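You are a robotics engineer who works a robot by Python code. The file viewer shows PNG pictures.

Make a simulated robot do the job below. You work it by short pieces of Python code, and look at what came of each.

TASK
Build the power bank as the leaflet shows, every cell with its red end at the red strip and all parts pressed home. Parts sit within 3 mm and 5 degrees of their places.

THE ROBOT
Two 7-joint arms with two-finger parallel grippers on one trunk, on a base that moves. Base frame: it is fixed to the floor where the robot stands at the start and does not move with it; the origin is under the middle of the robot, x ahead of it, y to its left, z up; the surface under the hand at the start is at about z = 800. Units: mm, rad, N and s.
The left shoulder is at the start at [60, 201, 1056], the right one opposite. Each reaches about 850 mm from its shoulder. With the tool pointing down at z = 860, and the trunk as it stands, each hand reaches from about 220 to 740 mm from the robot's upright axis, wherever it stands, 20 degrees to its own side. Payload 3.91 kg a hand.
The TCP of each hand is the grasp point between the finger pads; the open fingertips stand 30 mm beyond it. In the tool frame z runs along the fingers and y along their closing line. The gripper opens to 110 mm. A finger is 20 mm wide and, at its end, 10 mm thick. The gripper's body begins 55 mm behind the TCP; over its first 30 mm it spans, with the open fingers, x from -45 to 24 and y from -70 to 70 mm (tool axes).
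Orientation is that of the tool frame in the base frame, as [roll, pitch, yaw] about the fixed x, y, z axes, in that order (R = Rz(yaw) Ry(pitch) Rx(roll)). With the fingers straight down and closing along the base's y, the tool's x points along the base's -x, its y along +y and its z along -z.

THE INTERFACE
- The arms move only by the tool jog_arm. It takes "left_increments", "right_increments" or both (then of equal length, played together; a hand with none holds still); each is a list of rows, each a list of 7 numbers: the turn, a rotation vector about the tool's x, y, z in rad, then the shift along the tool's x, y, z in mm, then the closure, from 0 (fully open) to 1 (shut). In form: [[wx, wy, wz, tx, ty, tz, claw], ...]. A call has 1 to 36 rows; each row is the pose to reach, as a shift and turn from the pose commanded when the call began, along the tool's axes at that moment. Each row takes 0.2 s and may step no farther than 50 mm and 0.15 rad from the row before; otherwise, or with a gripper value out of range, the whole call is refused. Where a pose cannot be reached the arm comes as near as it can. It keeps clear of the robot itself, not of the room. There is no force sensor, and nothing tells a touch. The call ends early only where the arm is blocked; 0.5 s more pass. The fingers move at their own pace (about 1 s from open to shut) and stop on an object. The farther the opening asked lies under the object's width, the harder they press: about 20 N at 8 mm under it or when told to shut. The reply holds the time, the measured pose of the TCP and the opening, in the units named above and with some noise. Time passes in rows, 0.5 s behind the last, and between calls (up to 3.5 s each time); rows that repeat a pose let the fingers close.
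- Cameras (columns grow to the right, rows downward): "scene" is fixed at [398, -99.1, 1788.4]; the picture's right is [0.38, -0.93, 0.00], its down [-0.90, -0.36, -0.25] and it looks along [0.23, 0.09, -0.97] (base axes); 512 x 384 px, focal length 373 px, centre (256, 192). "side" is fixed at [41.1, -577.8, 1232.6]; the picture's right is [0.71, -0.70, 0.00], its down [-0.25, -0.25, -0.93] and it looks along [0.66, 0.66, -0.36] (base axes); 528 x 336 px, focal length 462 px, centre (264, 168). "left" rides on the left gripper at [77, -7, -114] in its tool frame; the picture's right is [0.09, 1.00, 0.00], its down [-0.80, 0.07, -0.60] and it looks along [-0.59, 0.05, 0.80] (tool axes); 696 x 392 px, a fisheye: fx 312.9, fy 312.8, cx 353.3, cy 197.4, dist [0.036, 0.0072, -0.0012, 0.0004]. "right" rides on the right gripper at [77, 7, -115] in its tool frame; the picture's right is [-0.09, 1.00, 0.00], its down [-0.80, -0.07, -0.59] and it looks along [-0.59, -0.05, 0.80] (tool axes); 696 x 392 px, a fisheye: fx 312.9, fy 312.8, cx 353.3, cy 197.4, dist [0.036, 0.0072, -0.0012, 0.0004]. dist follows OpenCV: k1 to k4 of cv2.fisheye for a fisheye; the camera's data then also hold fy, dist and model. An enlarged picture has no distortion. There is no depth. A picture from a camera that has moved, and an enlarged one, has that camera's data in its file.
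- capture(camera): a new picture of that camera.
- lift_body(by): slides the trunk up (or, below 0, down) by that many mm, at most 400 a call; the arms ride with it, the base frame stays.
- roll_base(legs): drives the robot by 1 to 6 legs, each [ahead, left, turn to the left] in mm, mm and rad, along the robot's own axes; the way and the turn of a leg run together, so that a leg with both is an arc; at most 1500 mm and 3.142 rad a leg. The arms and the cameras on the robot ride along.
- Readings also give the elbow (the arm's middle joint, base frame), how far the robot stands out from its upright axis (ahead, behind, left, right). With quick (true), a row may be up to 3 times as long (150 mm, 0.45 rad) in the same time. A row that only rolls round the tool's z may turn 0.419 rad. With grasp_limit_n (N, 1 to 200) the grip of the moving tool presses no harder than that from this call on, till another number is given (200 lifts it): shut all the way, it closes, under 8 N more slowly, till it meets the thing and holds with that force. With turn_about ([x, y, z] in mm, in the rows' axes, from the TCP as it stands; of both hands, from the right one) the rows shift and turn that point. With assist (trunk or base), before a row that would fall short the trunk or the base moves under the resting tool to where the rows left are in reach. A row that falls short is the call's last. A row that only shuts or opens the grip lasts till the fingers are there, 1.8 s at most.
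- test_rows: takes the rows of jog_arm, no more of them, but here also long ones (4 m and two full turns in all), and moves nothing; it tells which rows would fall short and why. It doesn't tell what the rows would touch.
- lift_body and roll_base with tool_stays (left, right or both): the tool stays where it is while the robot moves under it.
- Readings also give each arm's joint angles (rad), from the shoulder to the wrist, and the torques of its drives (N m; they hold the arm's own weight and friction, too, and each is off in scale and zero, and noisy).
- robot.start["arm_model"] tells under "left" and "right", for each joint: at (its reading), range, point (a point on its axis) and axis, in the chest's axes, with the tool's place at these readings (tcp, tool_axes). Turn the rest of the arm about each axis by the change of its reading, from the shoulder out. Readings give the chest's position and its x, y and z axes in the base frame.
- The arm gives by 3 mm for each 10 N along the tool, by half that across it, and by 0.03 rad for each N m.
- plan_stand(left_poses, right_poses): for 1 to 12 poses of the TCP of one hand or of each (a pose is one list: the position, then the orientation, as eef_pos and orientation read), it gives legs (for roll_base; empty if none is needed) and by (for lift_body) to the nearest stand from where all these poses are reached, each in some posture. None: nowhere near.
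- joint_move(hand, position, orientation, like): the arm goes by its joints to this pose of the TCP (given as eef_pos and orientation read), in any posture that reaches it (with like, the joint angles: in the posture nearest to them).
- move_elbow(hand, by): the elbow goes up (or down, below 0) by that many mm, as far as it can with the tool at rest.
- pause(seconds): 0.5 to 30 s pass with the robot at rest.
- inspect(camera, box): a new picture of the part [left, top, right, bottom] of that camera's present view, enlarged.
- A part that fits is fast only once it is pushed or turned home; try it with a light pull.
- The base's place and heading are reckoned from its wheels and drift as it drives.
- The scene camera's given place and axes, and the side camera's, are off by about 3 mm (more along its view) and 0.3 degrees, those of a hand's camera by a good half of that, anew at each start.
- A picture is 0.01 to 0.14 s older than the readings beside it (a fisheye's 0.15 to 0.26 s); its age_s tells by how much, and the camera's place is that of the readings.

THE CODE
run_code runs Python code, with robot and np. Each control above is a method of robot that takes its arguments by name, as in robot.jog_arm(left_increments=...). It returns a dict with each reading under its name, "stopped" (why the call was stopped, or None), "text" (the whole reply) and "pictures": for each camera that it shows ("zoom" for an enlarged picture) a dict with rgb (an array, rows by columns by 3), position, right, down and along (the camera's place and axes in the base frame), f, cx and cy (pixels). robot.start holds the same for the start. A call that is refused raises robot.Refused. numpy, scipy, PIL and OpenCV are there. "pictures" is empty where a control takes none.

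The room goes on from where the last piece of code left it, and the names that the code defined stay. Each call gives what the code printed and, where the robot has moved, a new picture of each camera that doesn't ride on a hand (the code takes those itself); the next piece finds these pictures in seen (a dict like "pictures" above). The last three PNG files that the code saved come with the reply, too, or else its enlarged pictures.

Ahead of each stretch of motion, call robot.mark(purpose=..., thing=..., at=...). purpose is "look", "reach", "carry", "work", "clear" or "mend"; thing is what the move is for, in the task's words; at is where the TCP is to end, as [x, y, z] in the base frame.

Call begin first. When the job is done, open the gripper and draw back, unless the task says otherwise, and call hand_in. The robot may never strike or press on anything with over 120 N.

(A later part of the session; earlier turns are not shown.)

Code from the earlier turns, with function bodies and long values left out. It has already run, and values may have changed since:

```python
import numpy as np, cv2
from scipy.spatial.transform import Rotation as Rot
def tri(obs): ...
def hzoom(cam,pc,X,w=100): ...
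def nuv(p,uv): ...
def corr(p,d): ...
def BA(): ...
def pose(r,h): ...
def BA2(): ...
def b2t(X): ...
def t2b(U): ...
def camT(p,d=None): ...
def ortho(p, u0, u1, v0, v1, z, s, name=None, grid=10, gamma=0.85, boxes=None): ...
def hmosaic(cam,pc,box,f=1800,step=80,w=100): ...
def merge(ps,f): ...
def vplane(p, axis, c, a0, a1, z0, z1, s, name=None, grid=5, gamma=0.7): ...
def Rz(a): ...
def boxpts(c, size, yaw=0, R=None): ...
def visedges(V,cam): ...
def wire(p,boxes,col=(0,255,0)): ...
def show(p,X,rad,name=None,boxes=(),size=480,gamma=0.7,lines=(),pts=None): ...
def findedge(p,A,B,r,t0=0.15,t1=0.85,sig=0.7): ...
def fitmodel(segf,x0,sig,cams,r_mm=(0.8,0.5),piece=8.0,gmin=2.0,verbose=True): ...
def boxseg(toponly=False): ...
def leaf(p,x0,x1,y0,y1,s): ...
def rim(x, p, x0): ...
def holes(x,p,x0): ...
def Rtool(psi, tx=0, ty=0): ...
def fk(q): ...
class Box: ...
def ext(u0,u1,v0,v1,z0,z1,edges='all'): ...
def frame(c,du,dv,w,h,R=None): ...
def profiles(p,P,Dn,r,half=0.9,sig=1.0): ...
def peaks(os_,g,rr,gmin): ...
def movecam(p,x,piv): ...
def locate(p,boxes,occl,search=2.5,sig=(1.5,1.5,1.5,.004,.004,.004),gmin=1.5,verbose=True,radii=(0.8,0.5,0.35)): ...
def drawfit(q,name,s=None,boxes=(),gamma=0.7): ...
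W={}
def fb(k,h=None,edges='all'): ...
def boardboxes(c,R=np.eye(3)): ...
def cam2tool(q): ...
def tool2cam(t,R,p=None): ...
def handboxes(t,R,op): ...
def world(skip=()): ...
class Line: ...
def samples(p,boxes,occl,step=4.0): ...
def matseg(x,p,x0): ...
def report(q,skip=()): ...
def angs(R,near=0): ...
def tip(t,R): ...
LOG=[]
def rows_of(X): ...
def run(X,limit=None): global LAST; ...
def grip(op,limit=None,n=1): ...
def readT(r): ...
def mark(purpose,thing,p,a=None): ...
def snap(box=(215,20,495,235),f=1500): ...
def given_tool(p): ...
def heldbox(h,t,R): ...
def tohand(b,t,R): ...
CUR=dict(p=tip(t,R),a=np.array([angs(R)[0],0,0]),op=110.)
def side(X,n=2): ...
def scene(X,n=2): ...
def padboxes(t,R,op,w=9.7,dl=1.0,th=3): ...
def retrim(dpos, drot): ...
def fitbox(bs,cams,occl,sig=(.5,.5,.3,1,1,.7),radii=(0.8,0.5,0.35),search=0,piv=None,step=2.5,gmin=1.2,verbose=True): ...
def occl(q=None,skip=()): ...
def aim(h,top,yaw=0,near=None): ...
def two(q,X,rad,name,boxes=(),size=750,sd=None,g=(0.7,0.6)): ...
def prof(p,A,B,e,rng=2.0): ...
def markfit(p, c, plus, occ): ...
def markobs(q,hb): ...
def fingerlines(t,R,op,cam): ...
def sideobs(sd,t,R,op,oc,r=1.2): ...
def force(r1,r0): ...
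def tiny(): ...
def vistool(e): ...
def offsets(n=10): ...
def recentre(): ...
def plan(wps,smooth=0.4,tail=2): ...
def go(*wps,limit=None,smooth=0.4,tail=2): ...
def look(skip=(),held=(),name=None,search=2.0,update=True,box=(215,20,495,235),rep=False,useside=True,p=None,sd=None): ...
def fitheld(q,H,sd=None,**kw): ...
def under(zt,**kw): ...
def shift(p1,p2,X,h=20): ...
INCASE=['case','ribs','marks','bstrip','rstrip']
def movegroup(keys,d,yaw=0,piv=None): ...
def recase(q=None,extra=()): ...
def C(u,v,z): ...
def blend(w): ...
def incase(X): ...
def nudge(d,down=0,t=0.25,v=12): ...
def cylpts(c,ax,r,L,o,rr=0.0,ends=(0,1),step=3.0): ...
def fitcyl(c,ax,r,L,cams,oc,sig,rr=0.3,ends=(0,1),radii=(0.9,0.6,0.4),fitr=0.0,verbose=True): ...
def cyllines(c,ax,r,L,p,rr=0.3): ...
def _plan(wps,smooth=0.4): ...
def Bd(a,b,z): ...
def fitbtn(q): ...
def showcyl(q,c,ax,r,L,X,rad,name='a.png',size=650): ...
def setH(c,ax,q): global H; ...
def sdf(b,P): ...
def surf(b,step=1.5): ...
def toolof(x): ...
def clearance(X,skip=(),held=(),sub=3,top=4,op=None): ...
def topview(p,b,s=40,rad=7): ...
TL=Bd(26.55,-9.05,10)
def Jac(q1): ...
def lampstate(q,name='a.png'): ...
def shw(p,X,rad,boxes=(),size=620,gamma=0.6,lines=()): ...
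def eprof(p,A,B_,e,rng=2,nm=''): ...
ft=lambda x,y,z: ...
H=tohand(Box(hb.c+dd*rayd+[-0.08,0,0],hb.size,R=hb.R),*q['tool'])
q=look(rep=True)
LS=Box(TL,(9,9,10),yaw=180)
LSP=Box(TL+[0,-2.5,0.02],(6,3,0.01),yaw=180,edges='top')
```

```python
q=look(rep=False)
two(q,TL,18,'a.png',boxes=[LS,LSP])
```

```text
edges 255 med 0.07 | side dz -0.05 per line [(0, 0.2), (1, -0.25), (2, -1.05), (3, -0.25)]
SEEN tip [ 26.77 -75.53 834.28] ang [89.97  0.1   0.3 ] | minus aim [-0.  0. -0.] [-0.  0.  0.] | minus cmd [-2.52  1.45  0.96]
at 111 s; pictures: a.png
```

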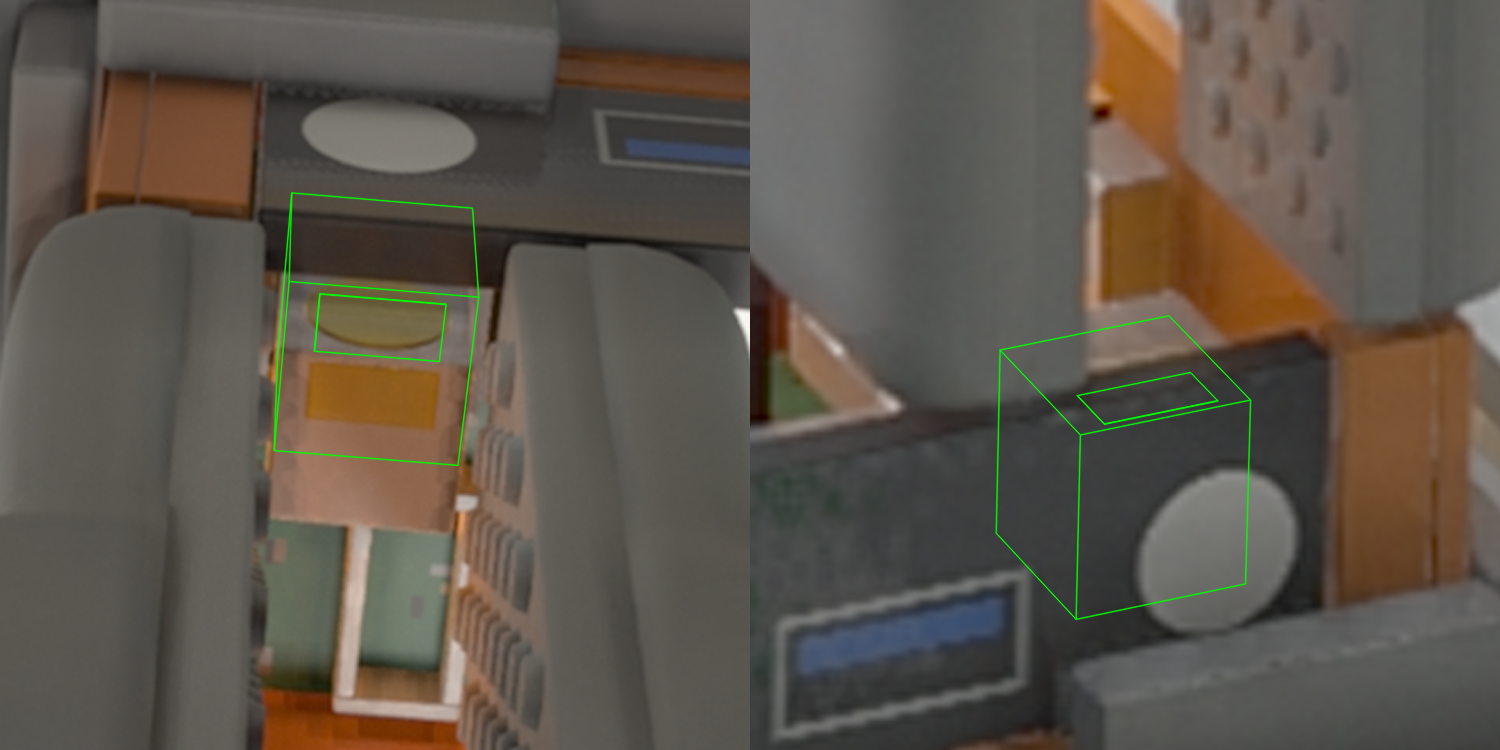

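```python
pp=C(26.0,-69.7,834.6); print(pp)
mark('work','lamp',[pp[0],pp[1],828.4],[90,0,0])
go(dict(p=pp,v=25),smooth=0.2)
q=look(rep=False)
B=fitbox([LS,LSP],[q,q['sd']],occl(q),sig=(0.7,0.7,1.0,2,2,2),search=1.2,step=1.0)
two(q,TL,18,'a.png',boxes=[LS,LSP])
```

```text
[ 25.65 -70.19 834.6 ]
5 rows, t=111.9 stopped: None | aim [ 25.65 -70.19 834.6 ] [89.97  0.1   0.3 ] | read [ 28.03 -71.68 834.8 ] [89.79  0.44  0.46] open 12.4 chest z 1056.3 torq [-4.33, -11.32, -1.2, -4.47, 0.12, 0.07, 0.06]
edges 259 med 0.09 | side dz 0.40 per line [(0, -1.0), (1, 0.2), (2, 1.0), (3, 0.4)]
SEEN tip [ 25.26 -70.93 833.8 ] ang [90.12  0.37 -0.28] | minus aim [-0.39 -0.74 -0.8 ] [ 0.16  0.27 -0.58] | minus cmd [-2.92  0.71  0.17]
fit n [41, 6] med 0.06 moved [ 0.25 -0.47  0.91 -0.07 -0.12  0.25] -> top [ 26.5  -75.66 829.31] rpy [   0.07    0.12 -179.75]
at 112 s; pictures: scene, side, a.png
```

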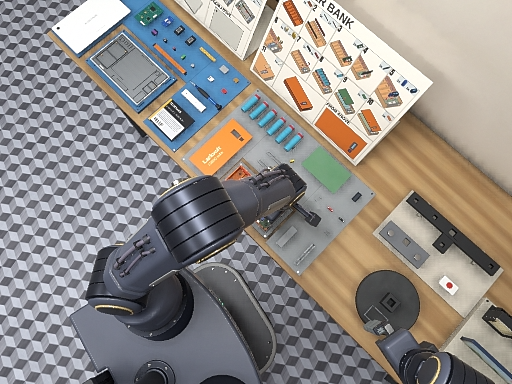

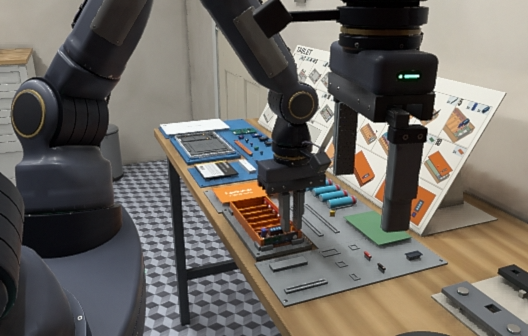

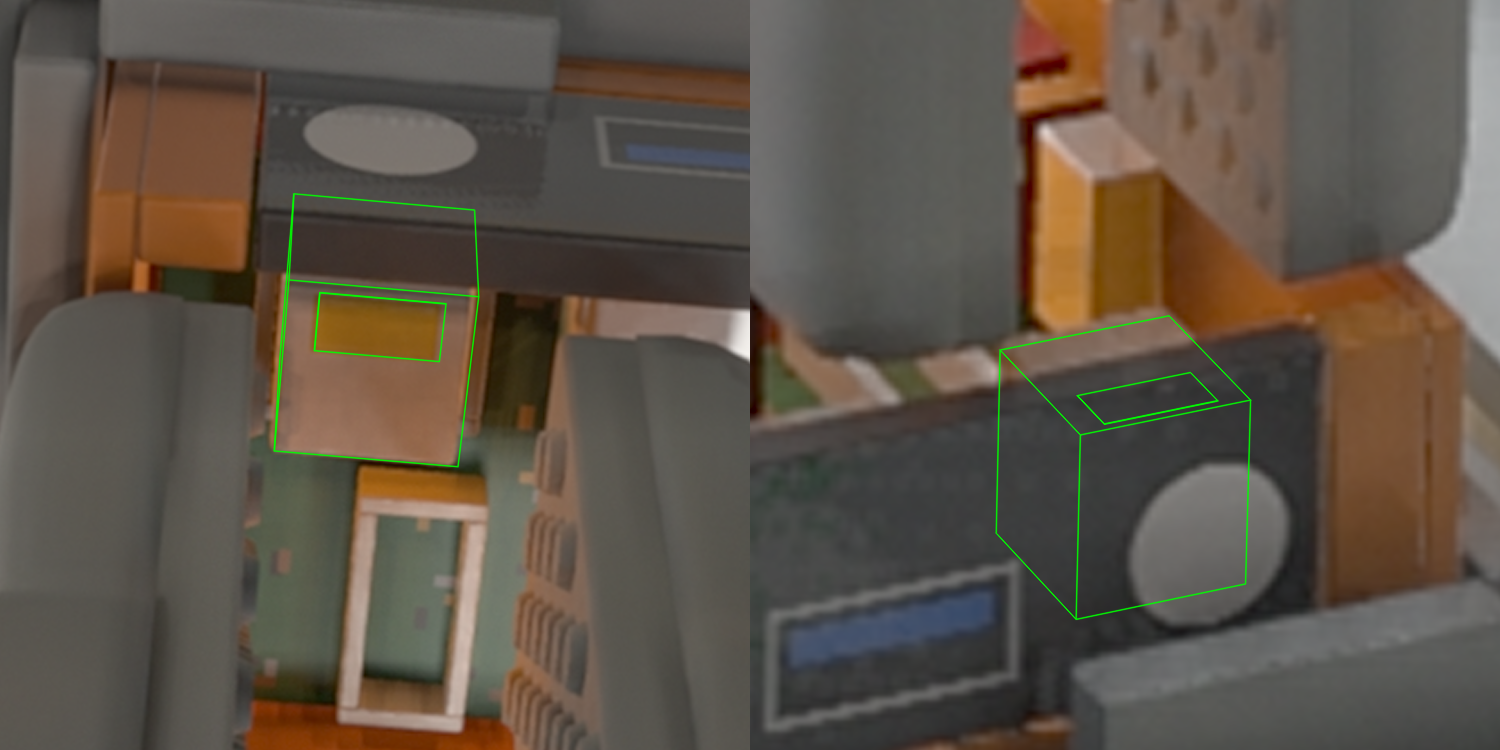

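```python
W['lampS']=[LS,LSP]; INCASE.append('lampS')
recase()
q=look(rep=True)
print('tip in case',incase(CUR['p']))
tiny()
```

```text
case at [-0.39  0.37] yaw 0.02 moved [-0.06  0.85]
edges 289 med 0.07 | side dz -0.25 per line [(0, -1.8), (1, -0.55), (2, 0.3), (3, -0.05)]
SEEN tip [ 25.32 -70.47 834.27] ang [89.91  0.18  0.4 ] | minus aim [0.06 0.46 0.47] [-0.21 -0.19  0.69] | minus cmd [-2.87  1.17  0.64]
mat(20) [-0.21  0.02]; case(47) [-0.05  0.06]; marks(10) [ 0.03 -0.13]; stands(54) [0.01 0.19]; bstrip(7) [0.06 0.21]; board(55) [ 0.03 -0.08]; plate(34) [ 0.13 -0.01]; nests(47) [-0.06 -0.02]; disp(5) [0.04 0.17]; lampS(10) [ 0.18 -0.2 ]
tip in case [ 25.68 -70.85 834.27]
at 112 s; pictures: a.png
```

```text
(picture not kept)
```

```python
FREE=LOG[-1]['r']
x0=np.r_[CUR['p'],CUR['a'],0]
CUR['op']=0
pp=C(26.0,-69.7,832.0)
X=np.vstack([x0,plan([dict(p=pp,v=20),dict(p=[pp[0],pp[1],818.6],v=25)],smooth=0.2,tail=2)])
print(X[:,:3])
run(X,limit=10)
q=under(828.4,search=1.5)
two(q,TL,22,'a.png',boxes=W['lampS'])
```

```text
[[ 25.32 -70.47 834.27]
 [ 25.51 -69.77 832.76]
 [ 25.64 -69.32 828.98]
 [ 25.64 -69.32 824.83]
 [ 25.64 -69.32 820.68]
 [ 25.64 -69.32 818.6 ]
 [ 25.64 -69.32 818.6 ]
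 [ 25.64 -69.32 818.6 ]]
8 rows, t=114.3 stopped: None | aim [ 25.64 -69.32 818.6 ] [89.91  0.18  0.4 ] | read [ 27.7  -69.48 828.3 ] [89.79  0.44  0.74] open 0.1 chest z 1055.9 torq [-0.78, -3.86, 0.13, -0.01, 0.05, -0.43, -0.03]
edges 242 med 0.07 | side dz -0.35 per line [(1, -0.35)]
SEEN tip [ 26.13 -69.27 827.99] ang [89.92  0.13  0.81] | minus aim [ 0.49  0.05 -0.41] [ 0.   -0.05  0.4 ] | minus cmd [-2.44  1.21 10.03]
force [-0.43  0.29 26.36]
at 114 s; pictures: scene, side, a.png
```

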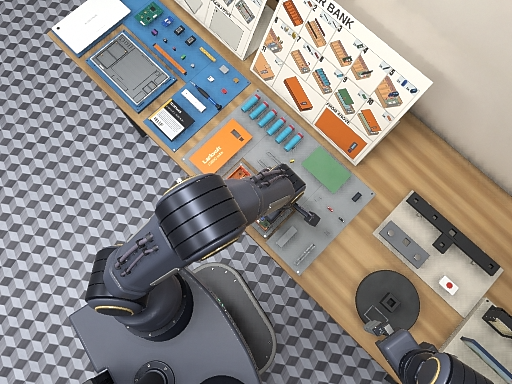

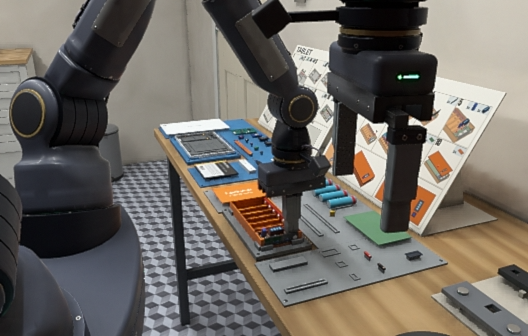

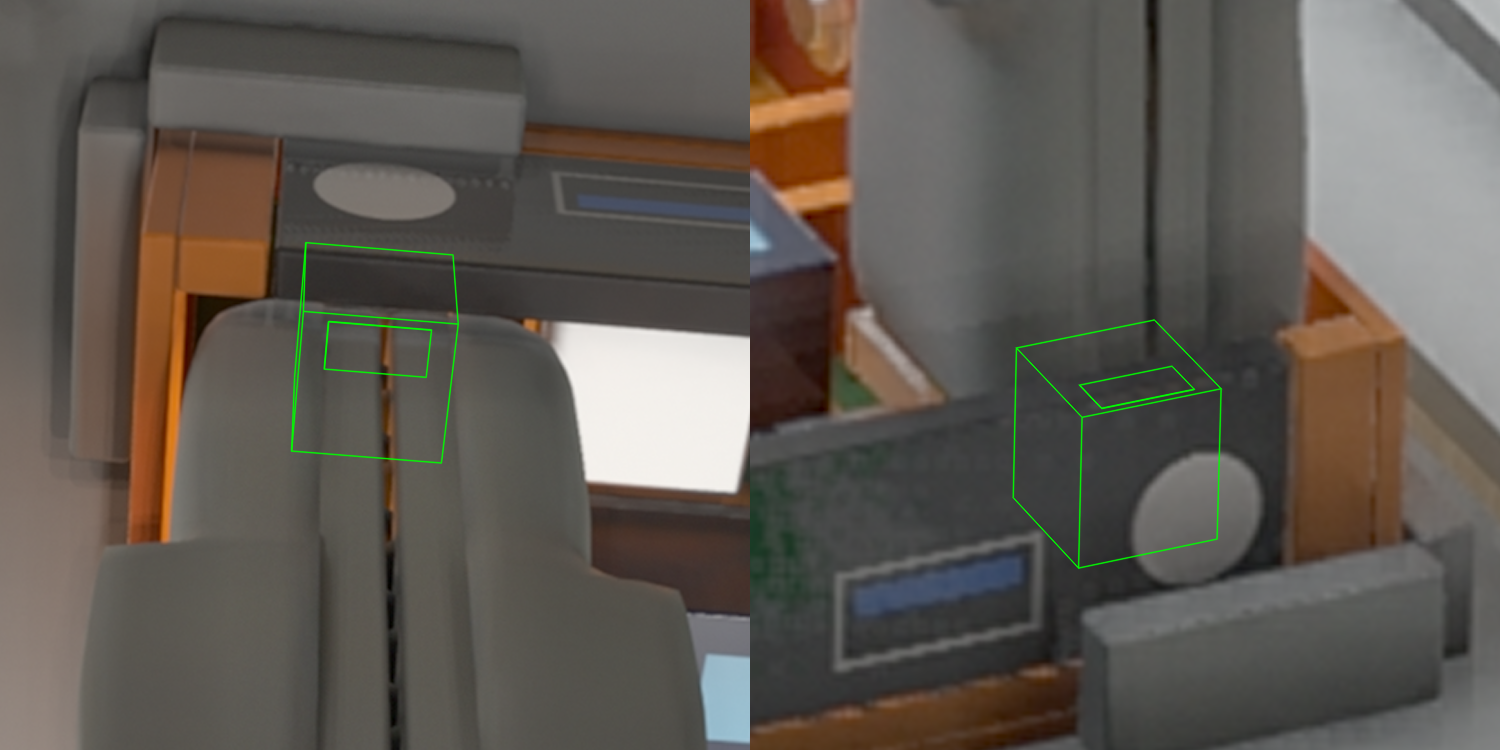

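```python
recentre()
fp=W['fuse'][0].c; xt=Rtool(62.1)[:,0]; print(xt)
hp_=fp-2.2*xt
X=plan([dict(dz=28,v=70),dict(p=[55,-52,850],op=0),dict(p=[hp_[0]-22,hp_[1]-12,848],a=[63,0,0],op=24),dict(p=[hp_[0],hp_[1],833],a=[62.1,0,0],v=110),dict(p=[hp_[0],hp_[1],821],v=50)])
print(X); d=clearance(X[2:])
assert d>2.5
mark('reach','fuse',[hp_[0],hp_[1],812.6],[62.1,0,0])
run(X,limit=8)
q=look(skip=['fuse'],rep=True)
B=fitbox(W['fuse'],[q,q['sd']],occl(q,['fuse']),sig=(0.7,0.7,0.1,0.05,0.05,3),search=1.5)
two(q,fp,16,'a.png',boxes=B)
```

```text
[-0.47 -0.88  0.  ]
[[ 25.89 -69.08 822.01  89.97  -0.21   0.05   0.  ]
 [ 25.89 -69.08 832.17  89.97  -0.21   0.05   0.  ]
 [ 33.26 -64.75 843.54  89.96  -0.21   0.05   0.  ]
 [ 53.47 -53.22 848.92  87.82  -0.19   0.05   0.  ]
 [ 77.77 -39.85 849.4   81.86  -0.15   0.03  24.  ]
 [ 99.76 -28.11 848.82  74.03  -0.09   0.02  24.  ]
 [121.21 -16.64 847.27  66.87  -0.03   0.01  24.  ]
 [139.78  -6.63 841.03  62.95  -0.     0.    24.  ]
 [150.27  -0.93 830.95  62.2   -0.     0.    24.  ]
 [152.76   0.43 823.5   62.1   -0.     0.    24.  ]
 [152.76   0.43 821.    62.1    0.     0.    24.  ]
 [152.76   0.43 821.    62.1    0.     0.    24.  ]
 [152.76   0.43 821.    62.1    0.     0.    24.  ]]
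clearance: [(('hand', 'fuse', 0), 9.0, 8), (('hand', 'case', 0), 10.2, 0), (('hand', 'pad', 0), 11.6, 8), (('hand', 'case', 4), 12.1, 0)]
13 rows, t=117.1 stopped: None | aim [152.76   0.43 821.  ] [62.1  0.   0. ] | read [154.09  -0.97 822.8 ] [61.77  0.38  0.06] open 23.7 chest z 1055.0 torq [-5.72, -16.73, -0.99, -5.28, 0.04, -0.09, 0.05]
edges 165 med 0.05 | side dz 0.40 per line [(0, 0.55), (1, 0.4)]
SEEN tip [153.65   1.16 821.24] ang [61.82  0.49  0.09] | minus aim [0.89 0.72 0.24] [-0.28  0.49  0.09] | minus cmd [-1.94  2.46 -0.11]
mat(5) [ 0. -0.]; pad(25) [-0.16  0.  ]; stands(135) [ 0.01 -0.04]
fit n [24, 24] med 0.06 moved [ 0.03  0.03  0.06  0.   -0.01  1.2 ] -> top [151.76  -1.48 814.81] rpy [  0.01  -0.01 -26.7 ]
at 117 s; pictures: scene, side, a.png
```

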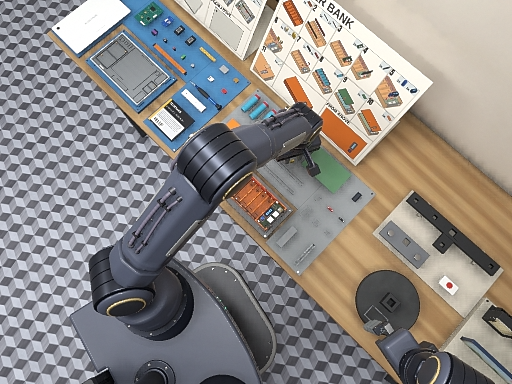

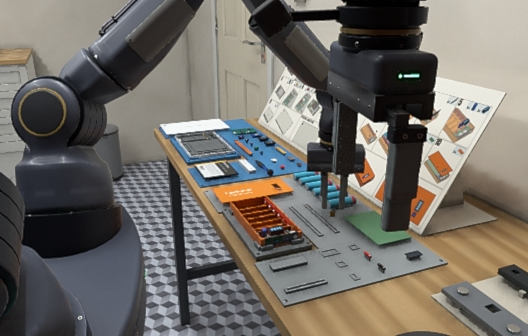

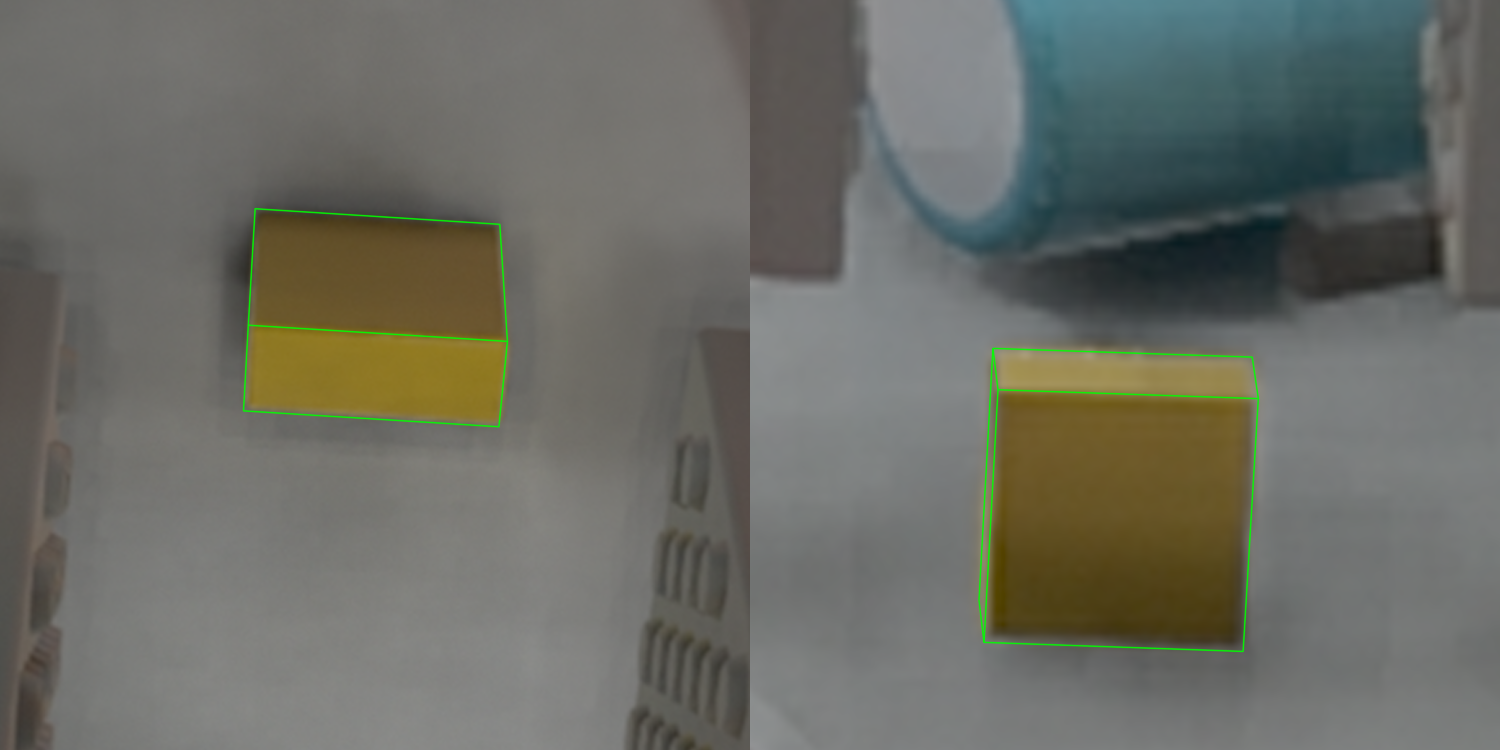

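```python
W['fuse']=B
X=plan([dict(p=CUR['p']+[-0.4,-0.3,-2],a=[63,0.49,0.09],t=0.2),dict(dz=-6.8,v=25)],smooth=0.2,tail=1)
run(X)
q=look(skip=['fuse'],rep=True)
B=fitbox(W['fuse'],[q,q['sd']],occl(q,['fuse']),sig=(0.7,0.7,0.1,0.05,0.05,3),search=1.0)
h=tohand(B[0],*q['tool']); print('in hand',h.c, Rot.from_matrix(h.R).as_euler('xyz',degrees=True))
two(q,fp,16,'a.png',boxes=B+handboxes(*q['tool'],CUR['opm'])[:4:2])
```

```text
5 rows, t=118.2 stopped: None | aim [153.25   0.86 812.44] [63.    0.49  0.09] | read [154.13  -0.6  813.2 ] [63.32  0.32  0.06] open 23.7 chest z 1055.0 torq [-5.45, -16.1, -0.6, -5.69, 0.12, 0.12, 0.03]
edges 151 med 0.05 | side dz -0.20 per line [(0, -0.2), (1, -0.4), (2, 1.0)]
SEEN tip [152.61   1.11 812.99] ang [63.38  0.45  0.1 ] | minus aim [-0.64  0.25  0.55] [ 0.38 -0.04  0.01] | minus cmd [-2.62  2.71  0.44]
pad(24) [-0.15  0.  ]; stands(125) [ 0.01 -0.04]
fit n [25, 25] med 0.06 moved [-0.01 -0.01  0.04  0.01 -0.01 -0.13] -> top [151.75  -1.49 814.84] rpy [  0.02  -0.01 -26.83]
in hand [ 2.71 -0.41 28.15] [-179.89   -0.43  -89.79]
at 118 s; pictures: scene, side, a.png
```

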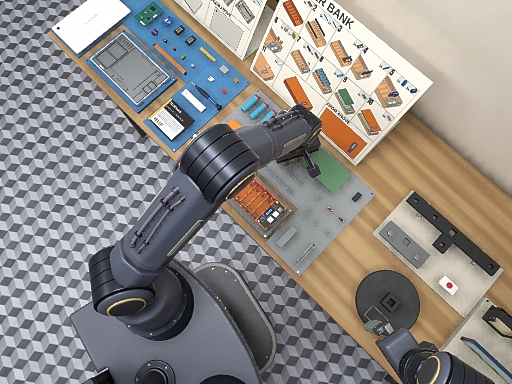

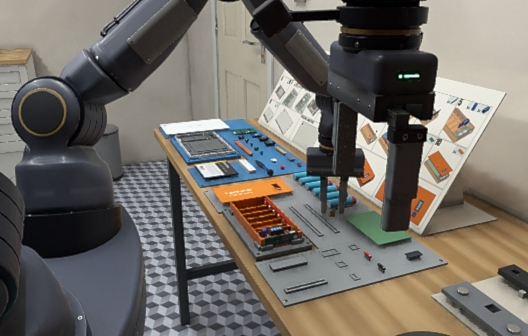

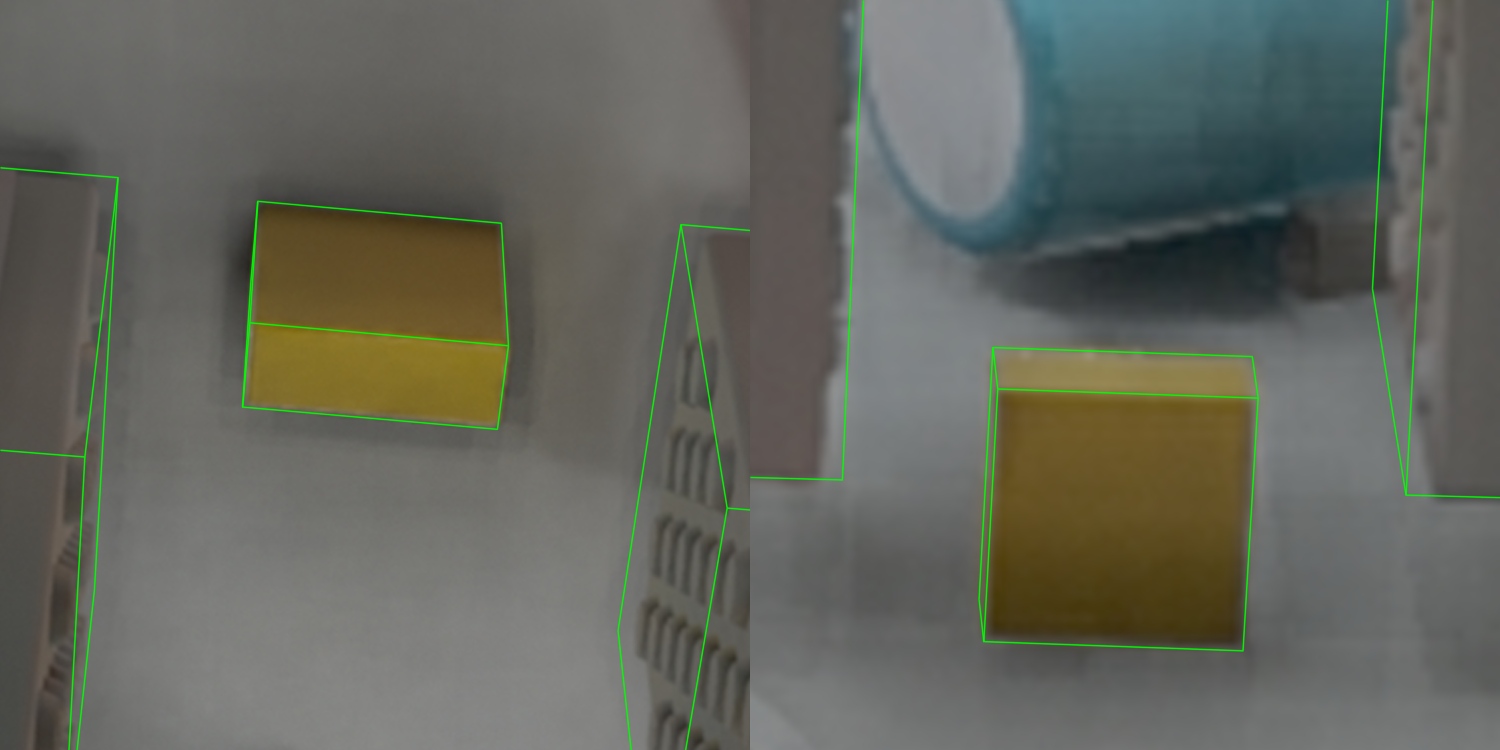

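```python
W['fuse']=B
x=np.r_[CUR['p']+[0,0,-0.5],CUR['a'],CUR['op']]
run(np.array([x,np.r_[x[:6],0]]),limit=8)
q=look(skip=['fuse'],rep=True)
B=fitbox(W['fuse'],[q,q['sd']],occl(q,['fuse']),sig=(0.5,0.5,0.1,1,1,2),radii=(0.6,0.4,0.3))
H=tohand(B[0],*q['tool']); print('in hand',H.c, Rot.from_matrix(H.R).as_euler('xyz',degrees=True))
two(q,fp,16,'a.png',boxes=B)
```

```text
2 rows, t=120.4 stopped: None | aim [152.61   1.11 812.49] [63.38  0.45  0.1 ] | read [154.28  -2.4  814.1 ] [63.2   0.66  0.  ] open 10.6 chest z 1055.0 torq [-5.41, -15.69, -0.79, -4.83, 0.13, 0.09, -0.03]
edges 179 med 0.06 | side dz -1.80 per line [(0, 0.35), (1, -1.8), (2, 0.2), (3, -1.8)]
SEEN tip [152.69   0.22 811.75] ang [63.38  0.83 -0.04] | minus aim [ 0.09 -0.9  -0.73] [ 0.    0.39 -0.14] | minus cmd [-2.53  1.82 -0.29]
pad(24) [-0.14  0.  ]; stands(153) [ 0.01 -0.06]
fit n [10, 14] med 0.08 moved [-0.04 -0.3  -0.01  0.42 -0.49 -0.84] -> top [151.71  -1.79 814.83] rpy [  0.62  -0.26 -27.68]
in hand [ 2.23 -0.06 26.93] [-179.44   -0.57  -88.94]
at 120 s; pictures: scene, side, a.png
```

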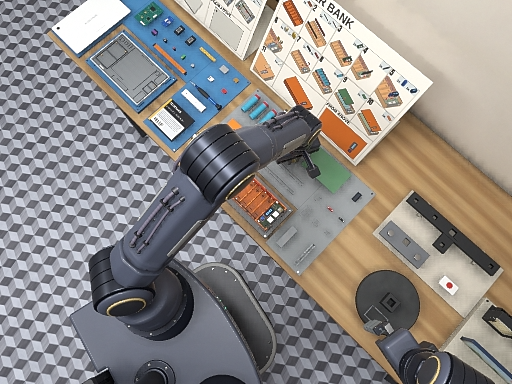

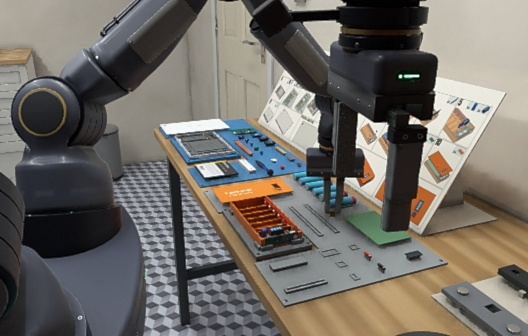

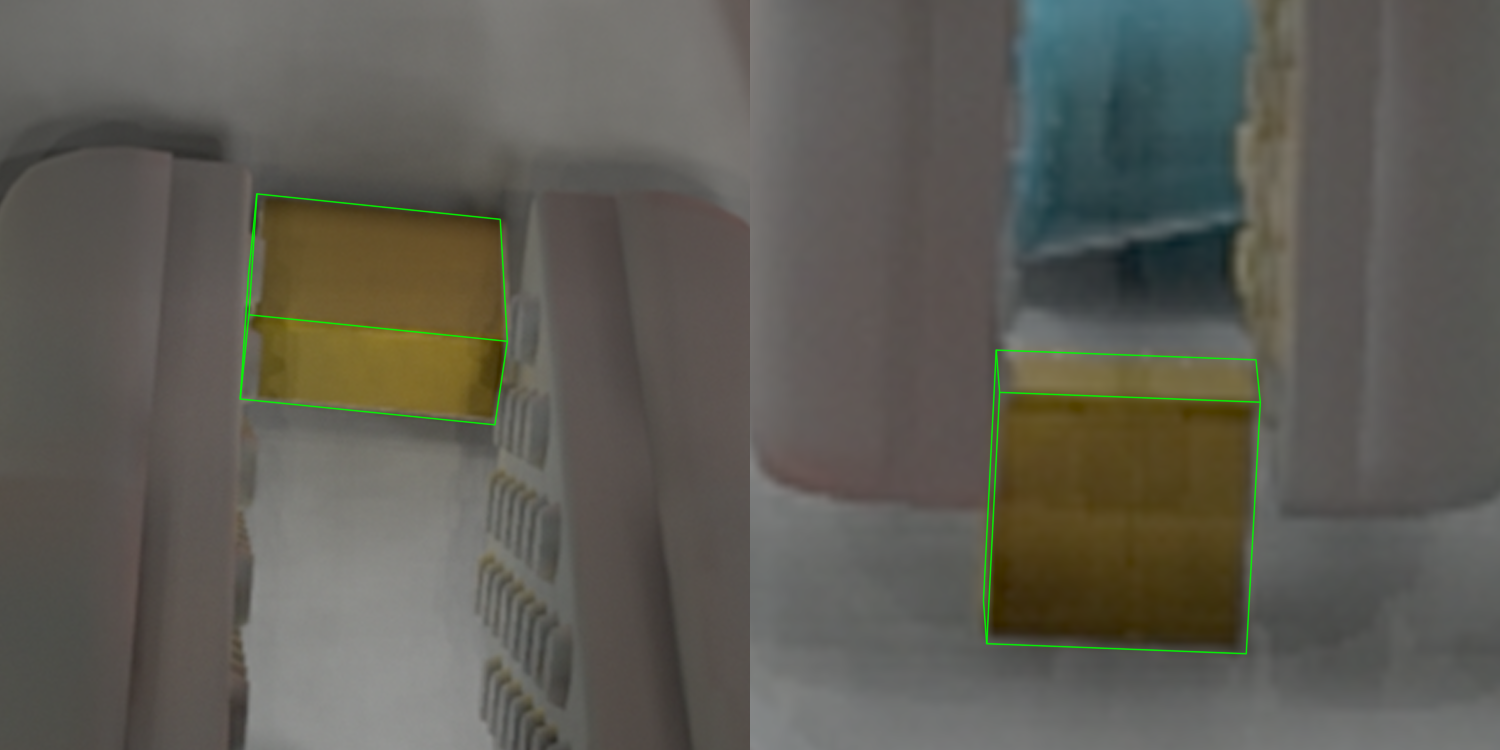

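```python
del W['fuse']
recase()
TF=Bd(23.05,7.53,12); print(TF)
recentre()
p,a=aim(H,[TF[0],TF[1],838.6],-90,near=0); print(p,a,CUR)
X=plan([dict(dz=25,v=70),dict(p=[110,-20,854],a=[40,0,0]),dict(p=[p[0]+6,p[1]+3,854],a=a),dict(p=[p[0],p[1],845],v=60),dict(p=p,v=40)])
print(len(X)); print(X[:,:6])
d=clearance(X[2:],held=[H],op=11); assert d>2
mark('carry','fuse',[p[0],p[1],829.7],a)
run(X)
q=look(held=[H],rep=True)
B,H=fitheld(q,H,sig=(0.4,0.4,0.3,1,1,1.5),radii=(0.6,0.4,0.3))
hb=heldbox(H,*q['tool']); bot=hb.c-12*hb.R[:,2]; print('fuse bottom',bot,'minus target',(bot-TF)[:2],Rot.from_matrix(hb.R).as_euler('xyz',degrees=True),'H',H.c)
two(q,TF+[0,0,-2],18,'a.png',boxes=[hb]+W['board'][9:13])
```

```text
case at [0.07 0.27] yaw 0.21 moved [ 0.46 -0.1 ]
[ 23.39 -57.76 830.4 ]
[ 25.58 -57.69 835.5 ] [1.06 0.56 0.57] {'p': array([152.59,  -0.16, 812.6 ]), 'a': array([63.27,  0.23, -0.18]), 'op': 0.0, 'opm': 10.6}
16
[[152.59  -0.16 816.08  63.27   0.23  -0.18]
 [152.47  -0.22 826.14  63.21   0.23  -0.18]
 [147.68  -2.45 837.02  60.59   0.21  -0.16]
 [135.99  -7.89 843.99  54.21   0.14  -0.11]
 [121.71 -14.54 849.43  46.41   0.07  -0.05]
 [106.95 -21.29 853.04  38.61   0.05   0.03]
 [ 91.5  -28.18 854.    30.81   0.13   0.13]
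 [ 75.8  -35.13 854.    23.02   0.24   0.25]
 [ 60.1  -42.07 854.    15.22   0.36   0.36]
 [ 44.5  -48.98 853.9    7.51   0.47   0.48]
 [ 32.16 -54.55 850.69   2.4    0.54   0.55]
 [ 26.56 -57.2  843.53   1.06   0.56   0.57]
 [ 25.58 -57.69 837.49   1.06   0.56   0.57]
 [ 25.58 -57.69 835.5    1.06   0.56   0.57]
 [ 25.58 -57.69 835.5    1.06   0.56   0.57]
 [ 25.58 -57.69 835.5    1.06   0.56   0.57]]
clearance: [(('held', 'case', 3), 3.1, 11), (('hand', 'disp', 0), 3.2, 11), (('hand', 'case', 0), 3.4, 11), (('held', 'board', 9), 4.7, 11)]
16 rows, t=123.7 stopped: None | aim [ 25.58 -57.69 835.5 ] [1.06 0.56 0.57] | read [ 28.27 -59.18 834.3 ] [1.09 0.78 0.57] open 10.6 chest z 1055.0 torq [-4.42, -12.03, 0.21, -4.44, 0.03, 0.07, 0.06]
edges 417 med 0.07 | side dz 0.05 per line [(0, -0.35), (1, -0.1), (2, -0.1), (3, 0.1)]
SEEN tip [ 25.36 -56.88 834.33] ang [1.1  0.79 0.51] | minus aim [-0.22  0.8  -1.18] [ 0.04  0.23 -0.06] | minus cmd [-2.59  1.76 -0.34]
mat(16) [0.   0.01]; case(85) [0.03 0.07]; marks(37) [-0.04  0.01]; stands(13) [0.13 0.  ]; bstrip(9) [0.01 0.06]; rstrip(15) [-0.19 -0.  ]; board(121) [-0.    0.01]; plate(31) [0.01 0.03]; nests(56) [-0.05 -0.03]; disp(31) [ 0.06 -0.1 ]
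fit n [9, 6] med 0.05 moved [ 0.01 -0.05 -0.25 -0.12 -0.26  0.64] -> top [ 23.17 -56.99 837.18] rpy [  0.32  -0.36 -89.32]
fuse bottom [ 23.24 -57.07 825.18] minus target [-0.15  0.69] [  0.32  -0.36 -89.32] H [ 2.22 -0.11 27.17]
at 124 s; pictures: scene, side, a.png
```

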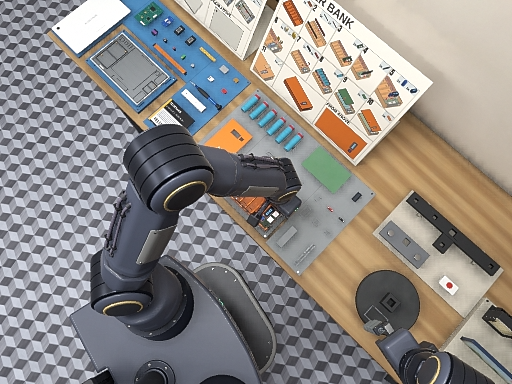

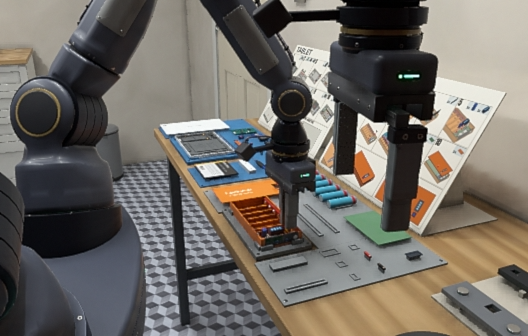

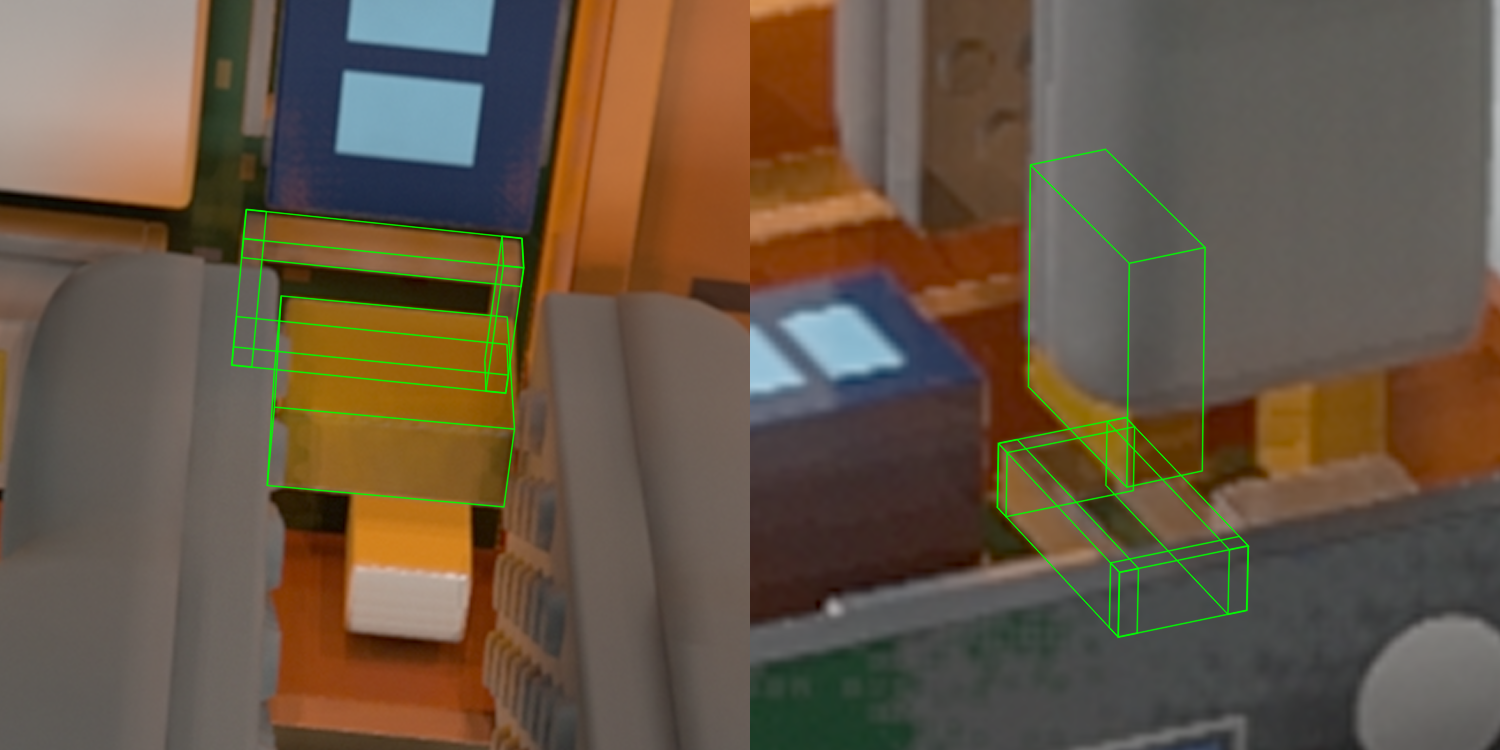

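```python
def fusestate():
    global q
    q=look(held=[H])
    B,Hn=fitheld(q,H,sig=(0.4,0.4,0.3,1,1,1.5),radii=(0.6,0.4,0.3))
    hb=heldbox(H,*q['tool']); bot=hb.c-12*hb.R[:,2]; print('fuse bottom',bot,'minus target',(bot-TF)[:2],Rot.from_matrix(hb.R).as_euler('xyz',degrees=True))
    two(q,TF+[0,0,-2],18,'a.png',boxes=[hb]+W['board'][9:13])
FREE=LOG[-1]['r']
nudge([0.05,-0.25],2.2)
fusestate()
```

```text
6 rows, t=125.0 stopped: None | aim [ 25.41 -57.13 832.13] [1.1  0.79 0.51] | read [ 26.97 -58.64 834.1 ] [1.09 0.78 0.57] open 10.6 chest z 1055.0 torq [-3.97, -12.61, 0.53, -4.27, 0.07, 0.03, 0.03]
edges 394 med 0.07 | side dz 0.25 per line [(0, -0.15), (1, 0.2), (2, -0.1), (3, 0.4)]
SEEN tip [ 24.65 -57.87 832.77] ang [1.12 0.71 0.46] | minus aim [-0.76 -0.74  0.64] [ 0.01 -0.08 -0.05] | minus cmd [-3.36  1.03  0.3 ]
fit n [9, 4] med 0.03 moved [-0.    0.27  0.13  0.2   0.1  -0.41] -> top [ 22.45 -57.72 835.75] rpy [  0.27  -0.08 -89.71]
fuse bottom [ 22.53 -58.05 823.62] minus target [-0.85 -0.28] [  0.37  -0.28 -89.31]
at 125 s; pictures: scene, side, a.png
```

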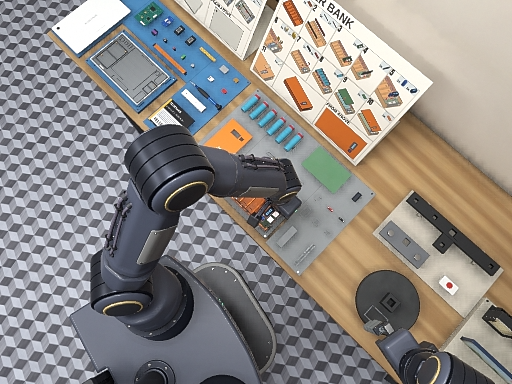

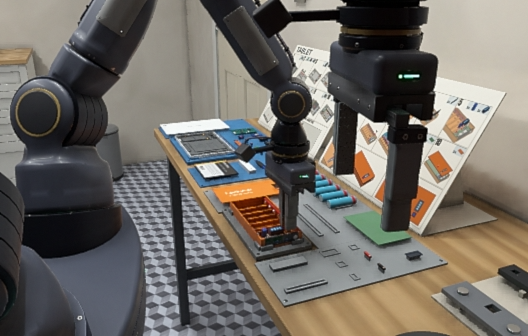

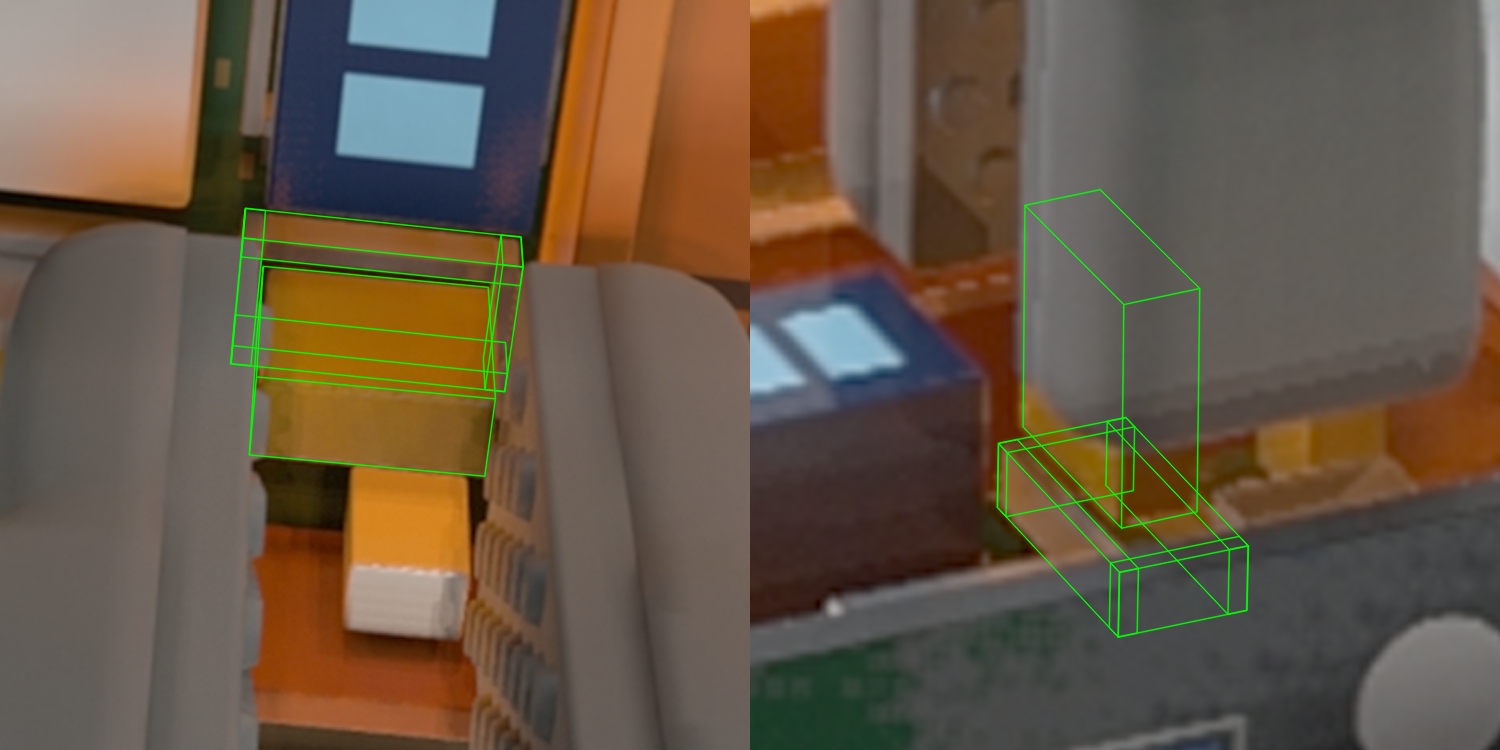

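```python
nudge([0.45,0.05],0.7)
fusestate()
```

```text
5 rows, t=126.1 stopped: None | aim [ 25.1  -57.82 832.07] [1.12 0.71 0.46] | read [ 26.56 -58.71 832.5 ] [1.09 0.78 0.57] open 10.6 chest z 1055.0 torq [-4.23, -12.11, 0.46, -4.06, 0.09, 0.06, 0.06]
edges 398 med 0.07 | side dz 0.25 per line [(0, -0.15), (1, 0.2), (2, -0.1), (3, 0.4)]
SEEN tip [ 24.87 -57.44 832.19] ang [1.12 0.72 0.46] | minus aim [-0.22  0.39  0.12] [0.01 0.01 0.  ] | minus cmd [-3.59  1.42  0.42]
fit n [9, 4] med 0.03 moved [ 0.02  0.28  0.13  0.14  0.13 -0.36] -> top [ 22.69 -57.28 835.17] rpy [  0.24  -0.15 -89.66]
fuse bottom [ 22.76 -57.61 823.04] minus target [-0.63  0.15] [  0.37  -0.29 -89.3 ]
at 126 s; pictures: scene, side, a.png
```

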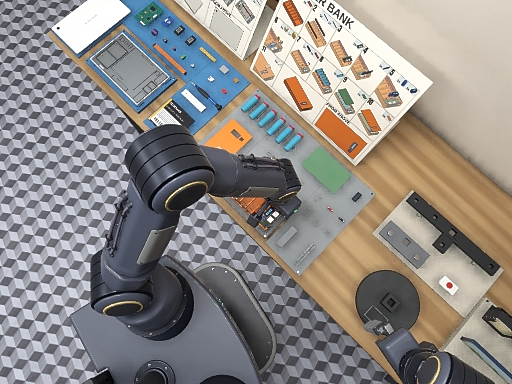

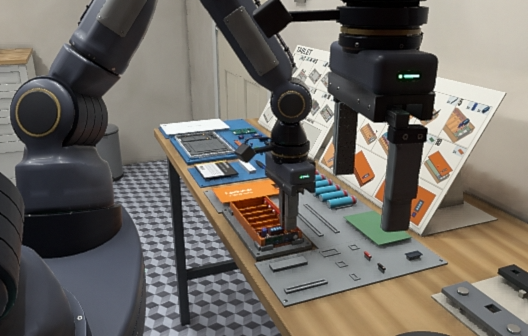

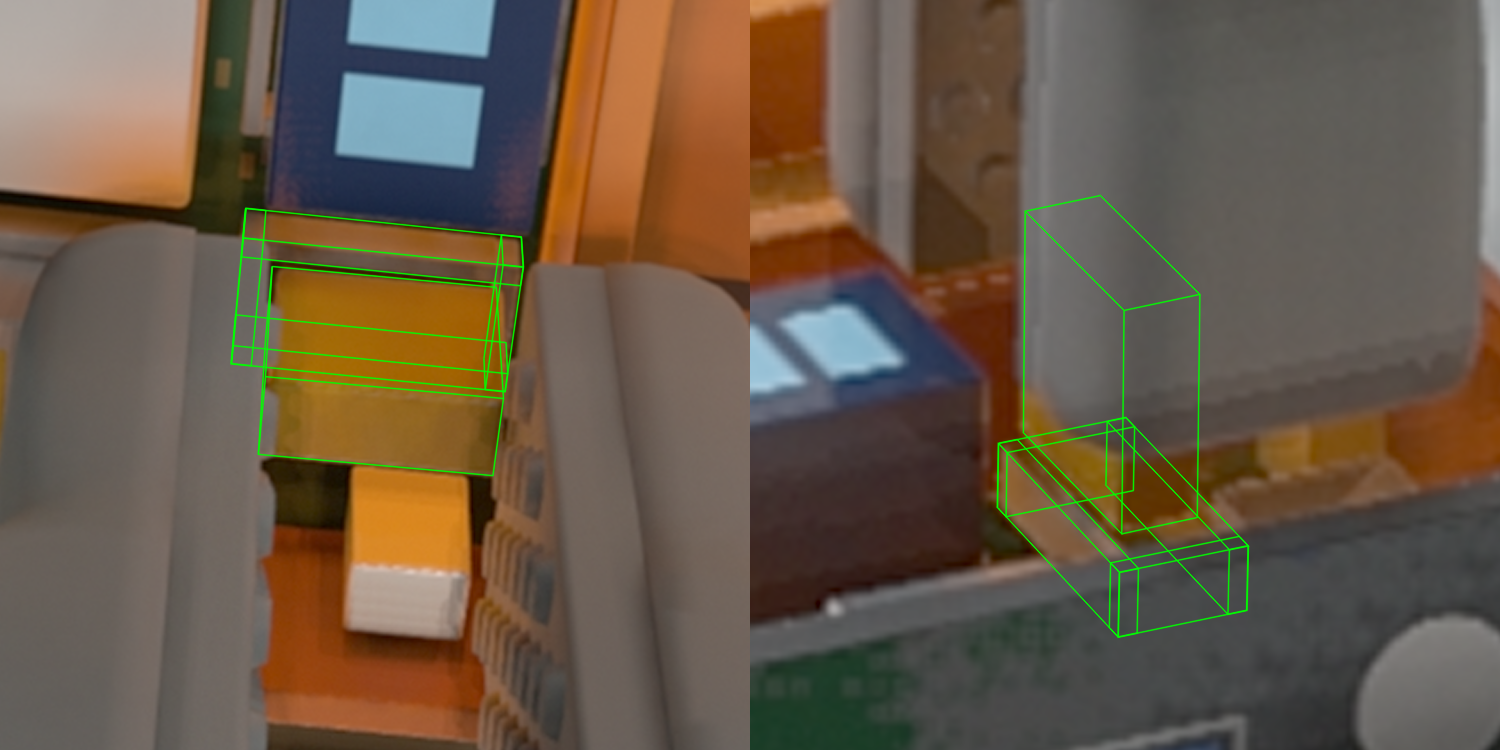

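```python
nudge([0.35,-0.1],0.2)
fusestate()
```

```text
4 rows, t=127.0 stopped: None | aim [ 25.22 -57.54 831.99] [1.12 0.72 0.46] | read [ 28.57 -59.38 833.1 ] [1.09 0.78 0.57] open 10.6 chest z 1055.0 torq [-4.26, -12.34, 0.41, -4.14, 0.07, 0.04, 0.0]
edges 408 med 0.07 | side dz 0.25 per line [(0, 0.05), (1, -1.15), (2, -0.1), (3, 0.4)]
SEEN tip [ 26.   -57.76 832.3 ] ang [1.13 0.74 0.46] | minus aim [ 0.78 -0.23  0.3 ] [ 0.01  0.01 -0.  ] | minus cmd [-2.81  1.19  0.72]
fit n [9, 5] med 0.04 moved [-0.02  0.25  0.05  0.09 -0.06  0.07] -> top [ 23.79 -57.63 835.2 ] rpy [  0.44  -0.21 -89.22]
fuse bottom [ 23.89 -57.94 823.14] minus target [ 0.5  -0.18] [  0.37  -0.3  -89.29]
at 127 s; pictures: scene, side, a.png
```

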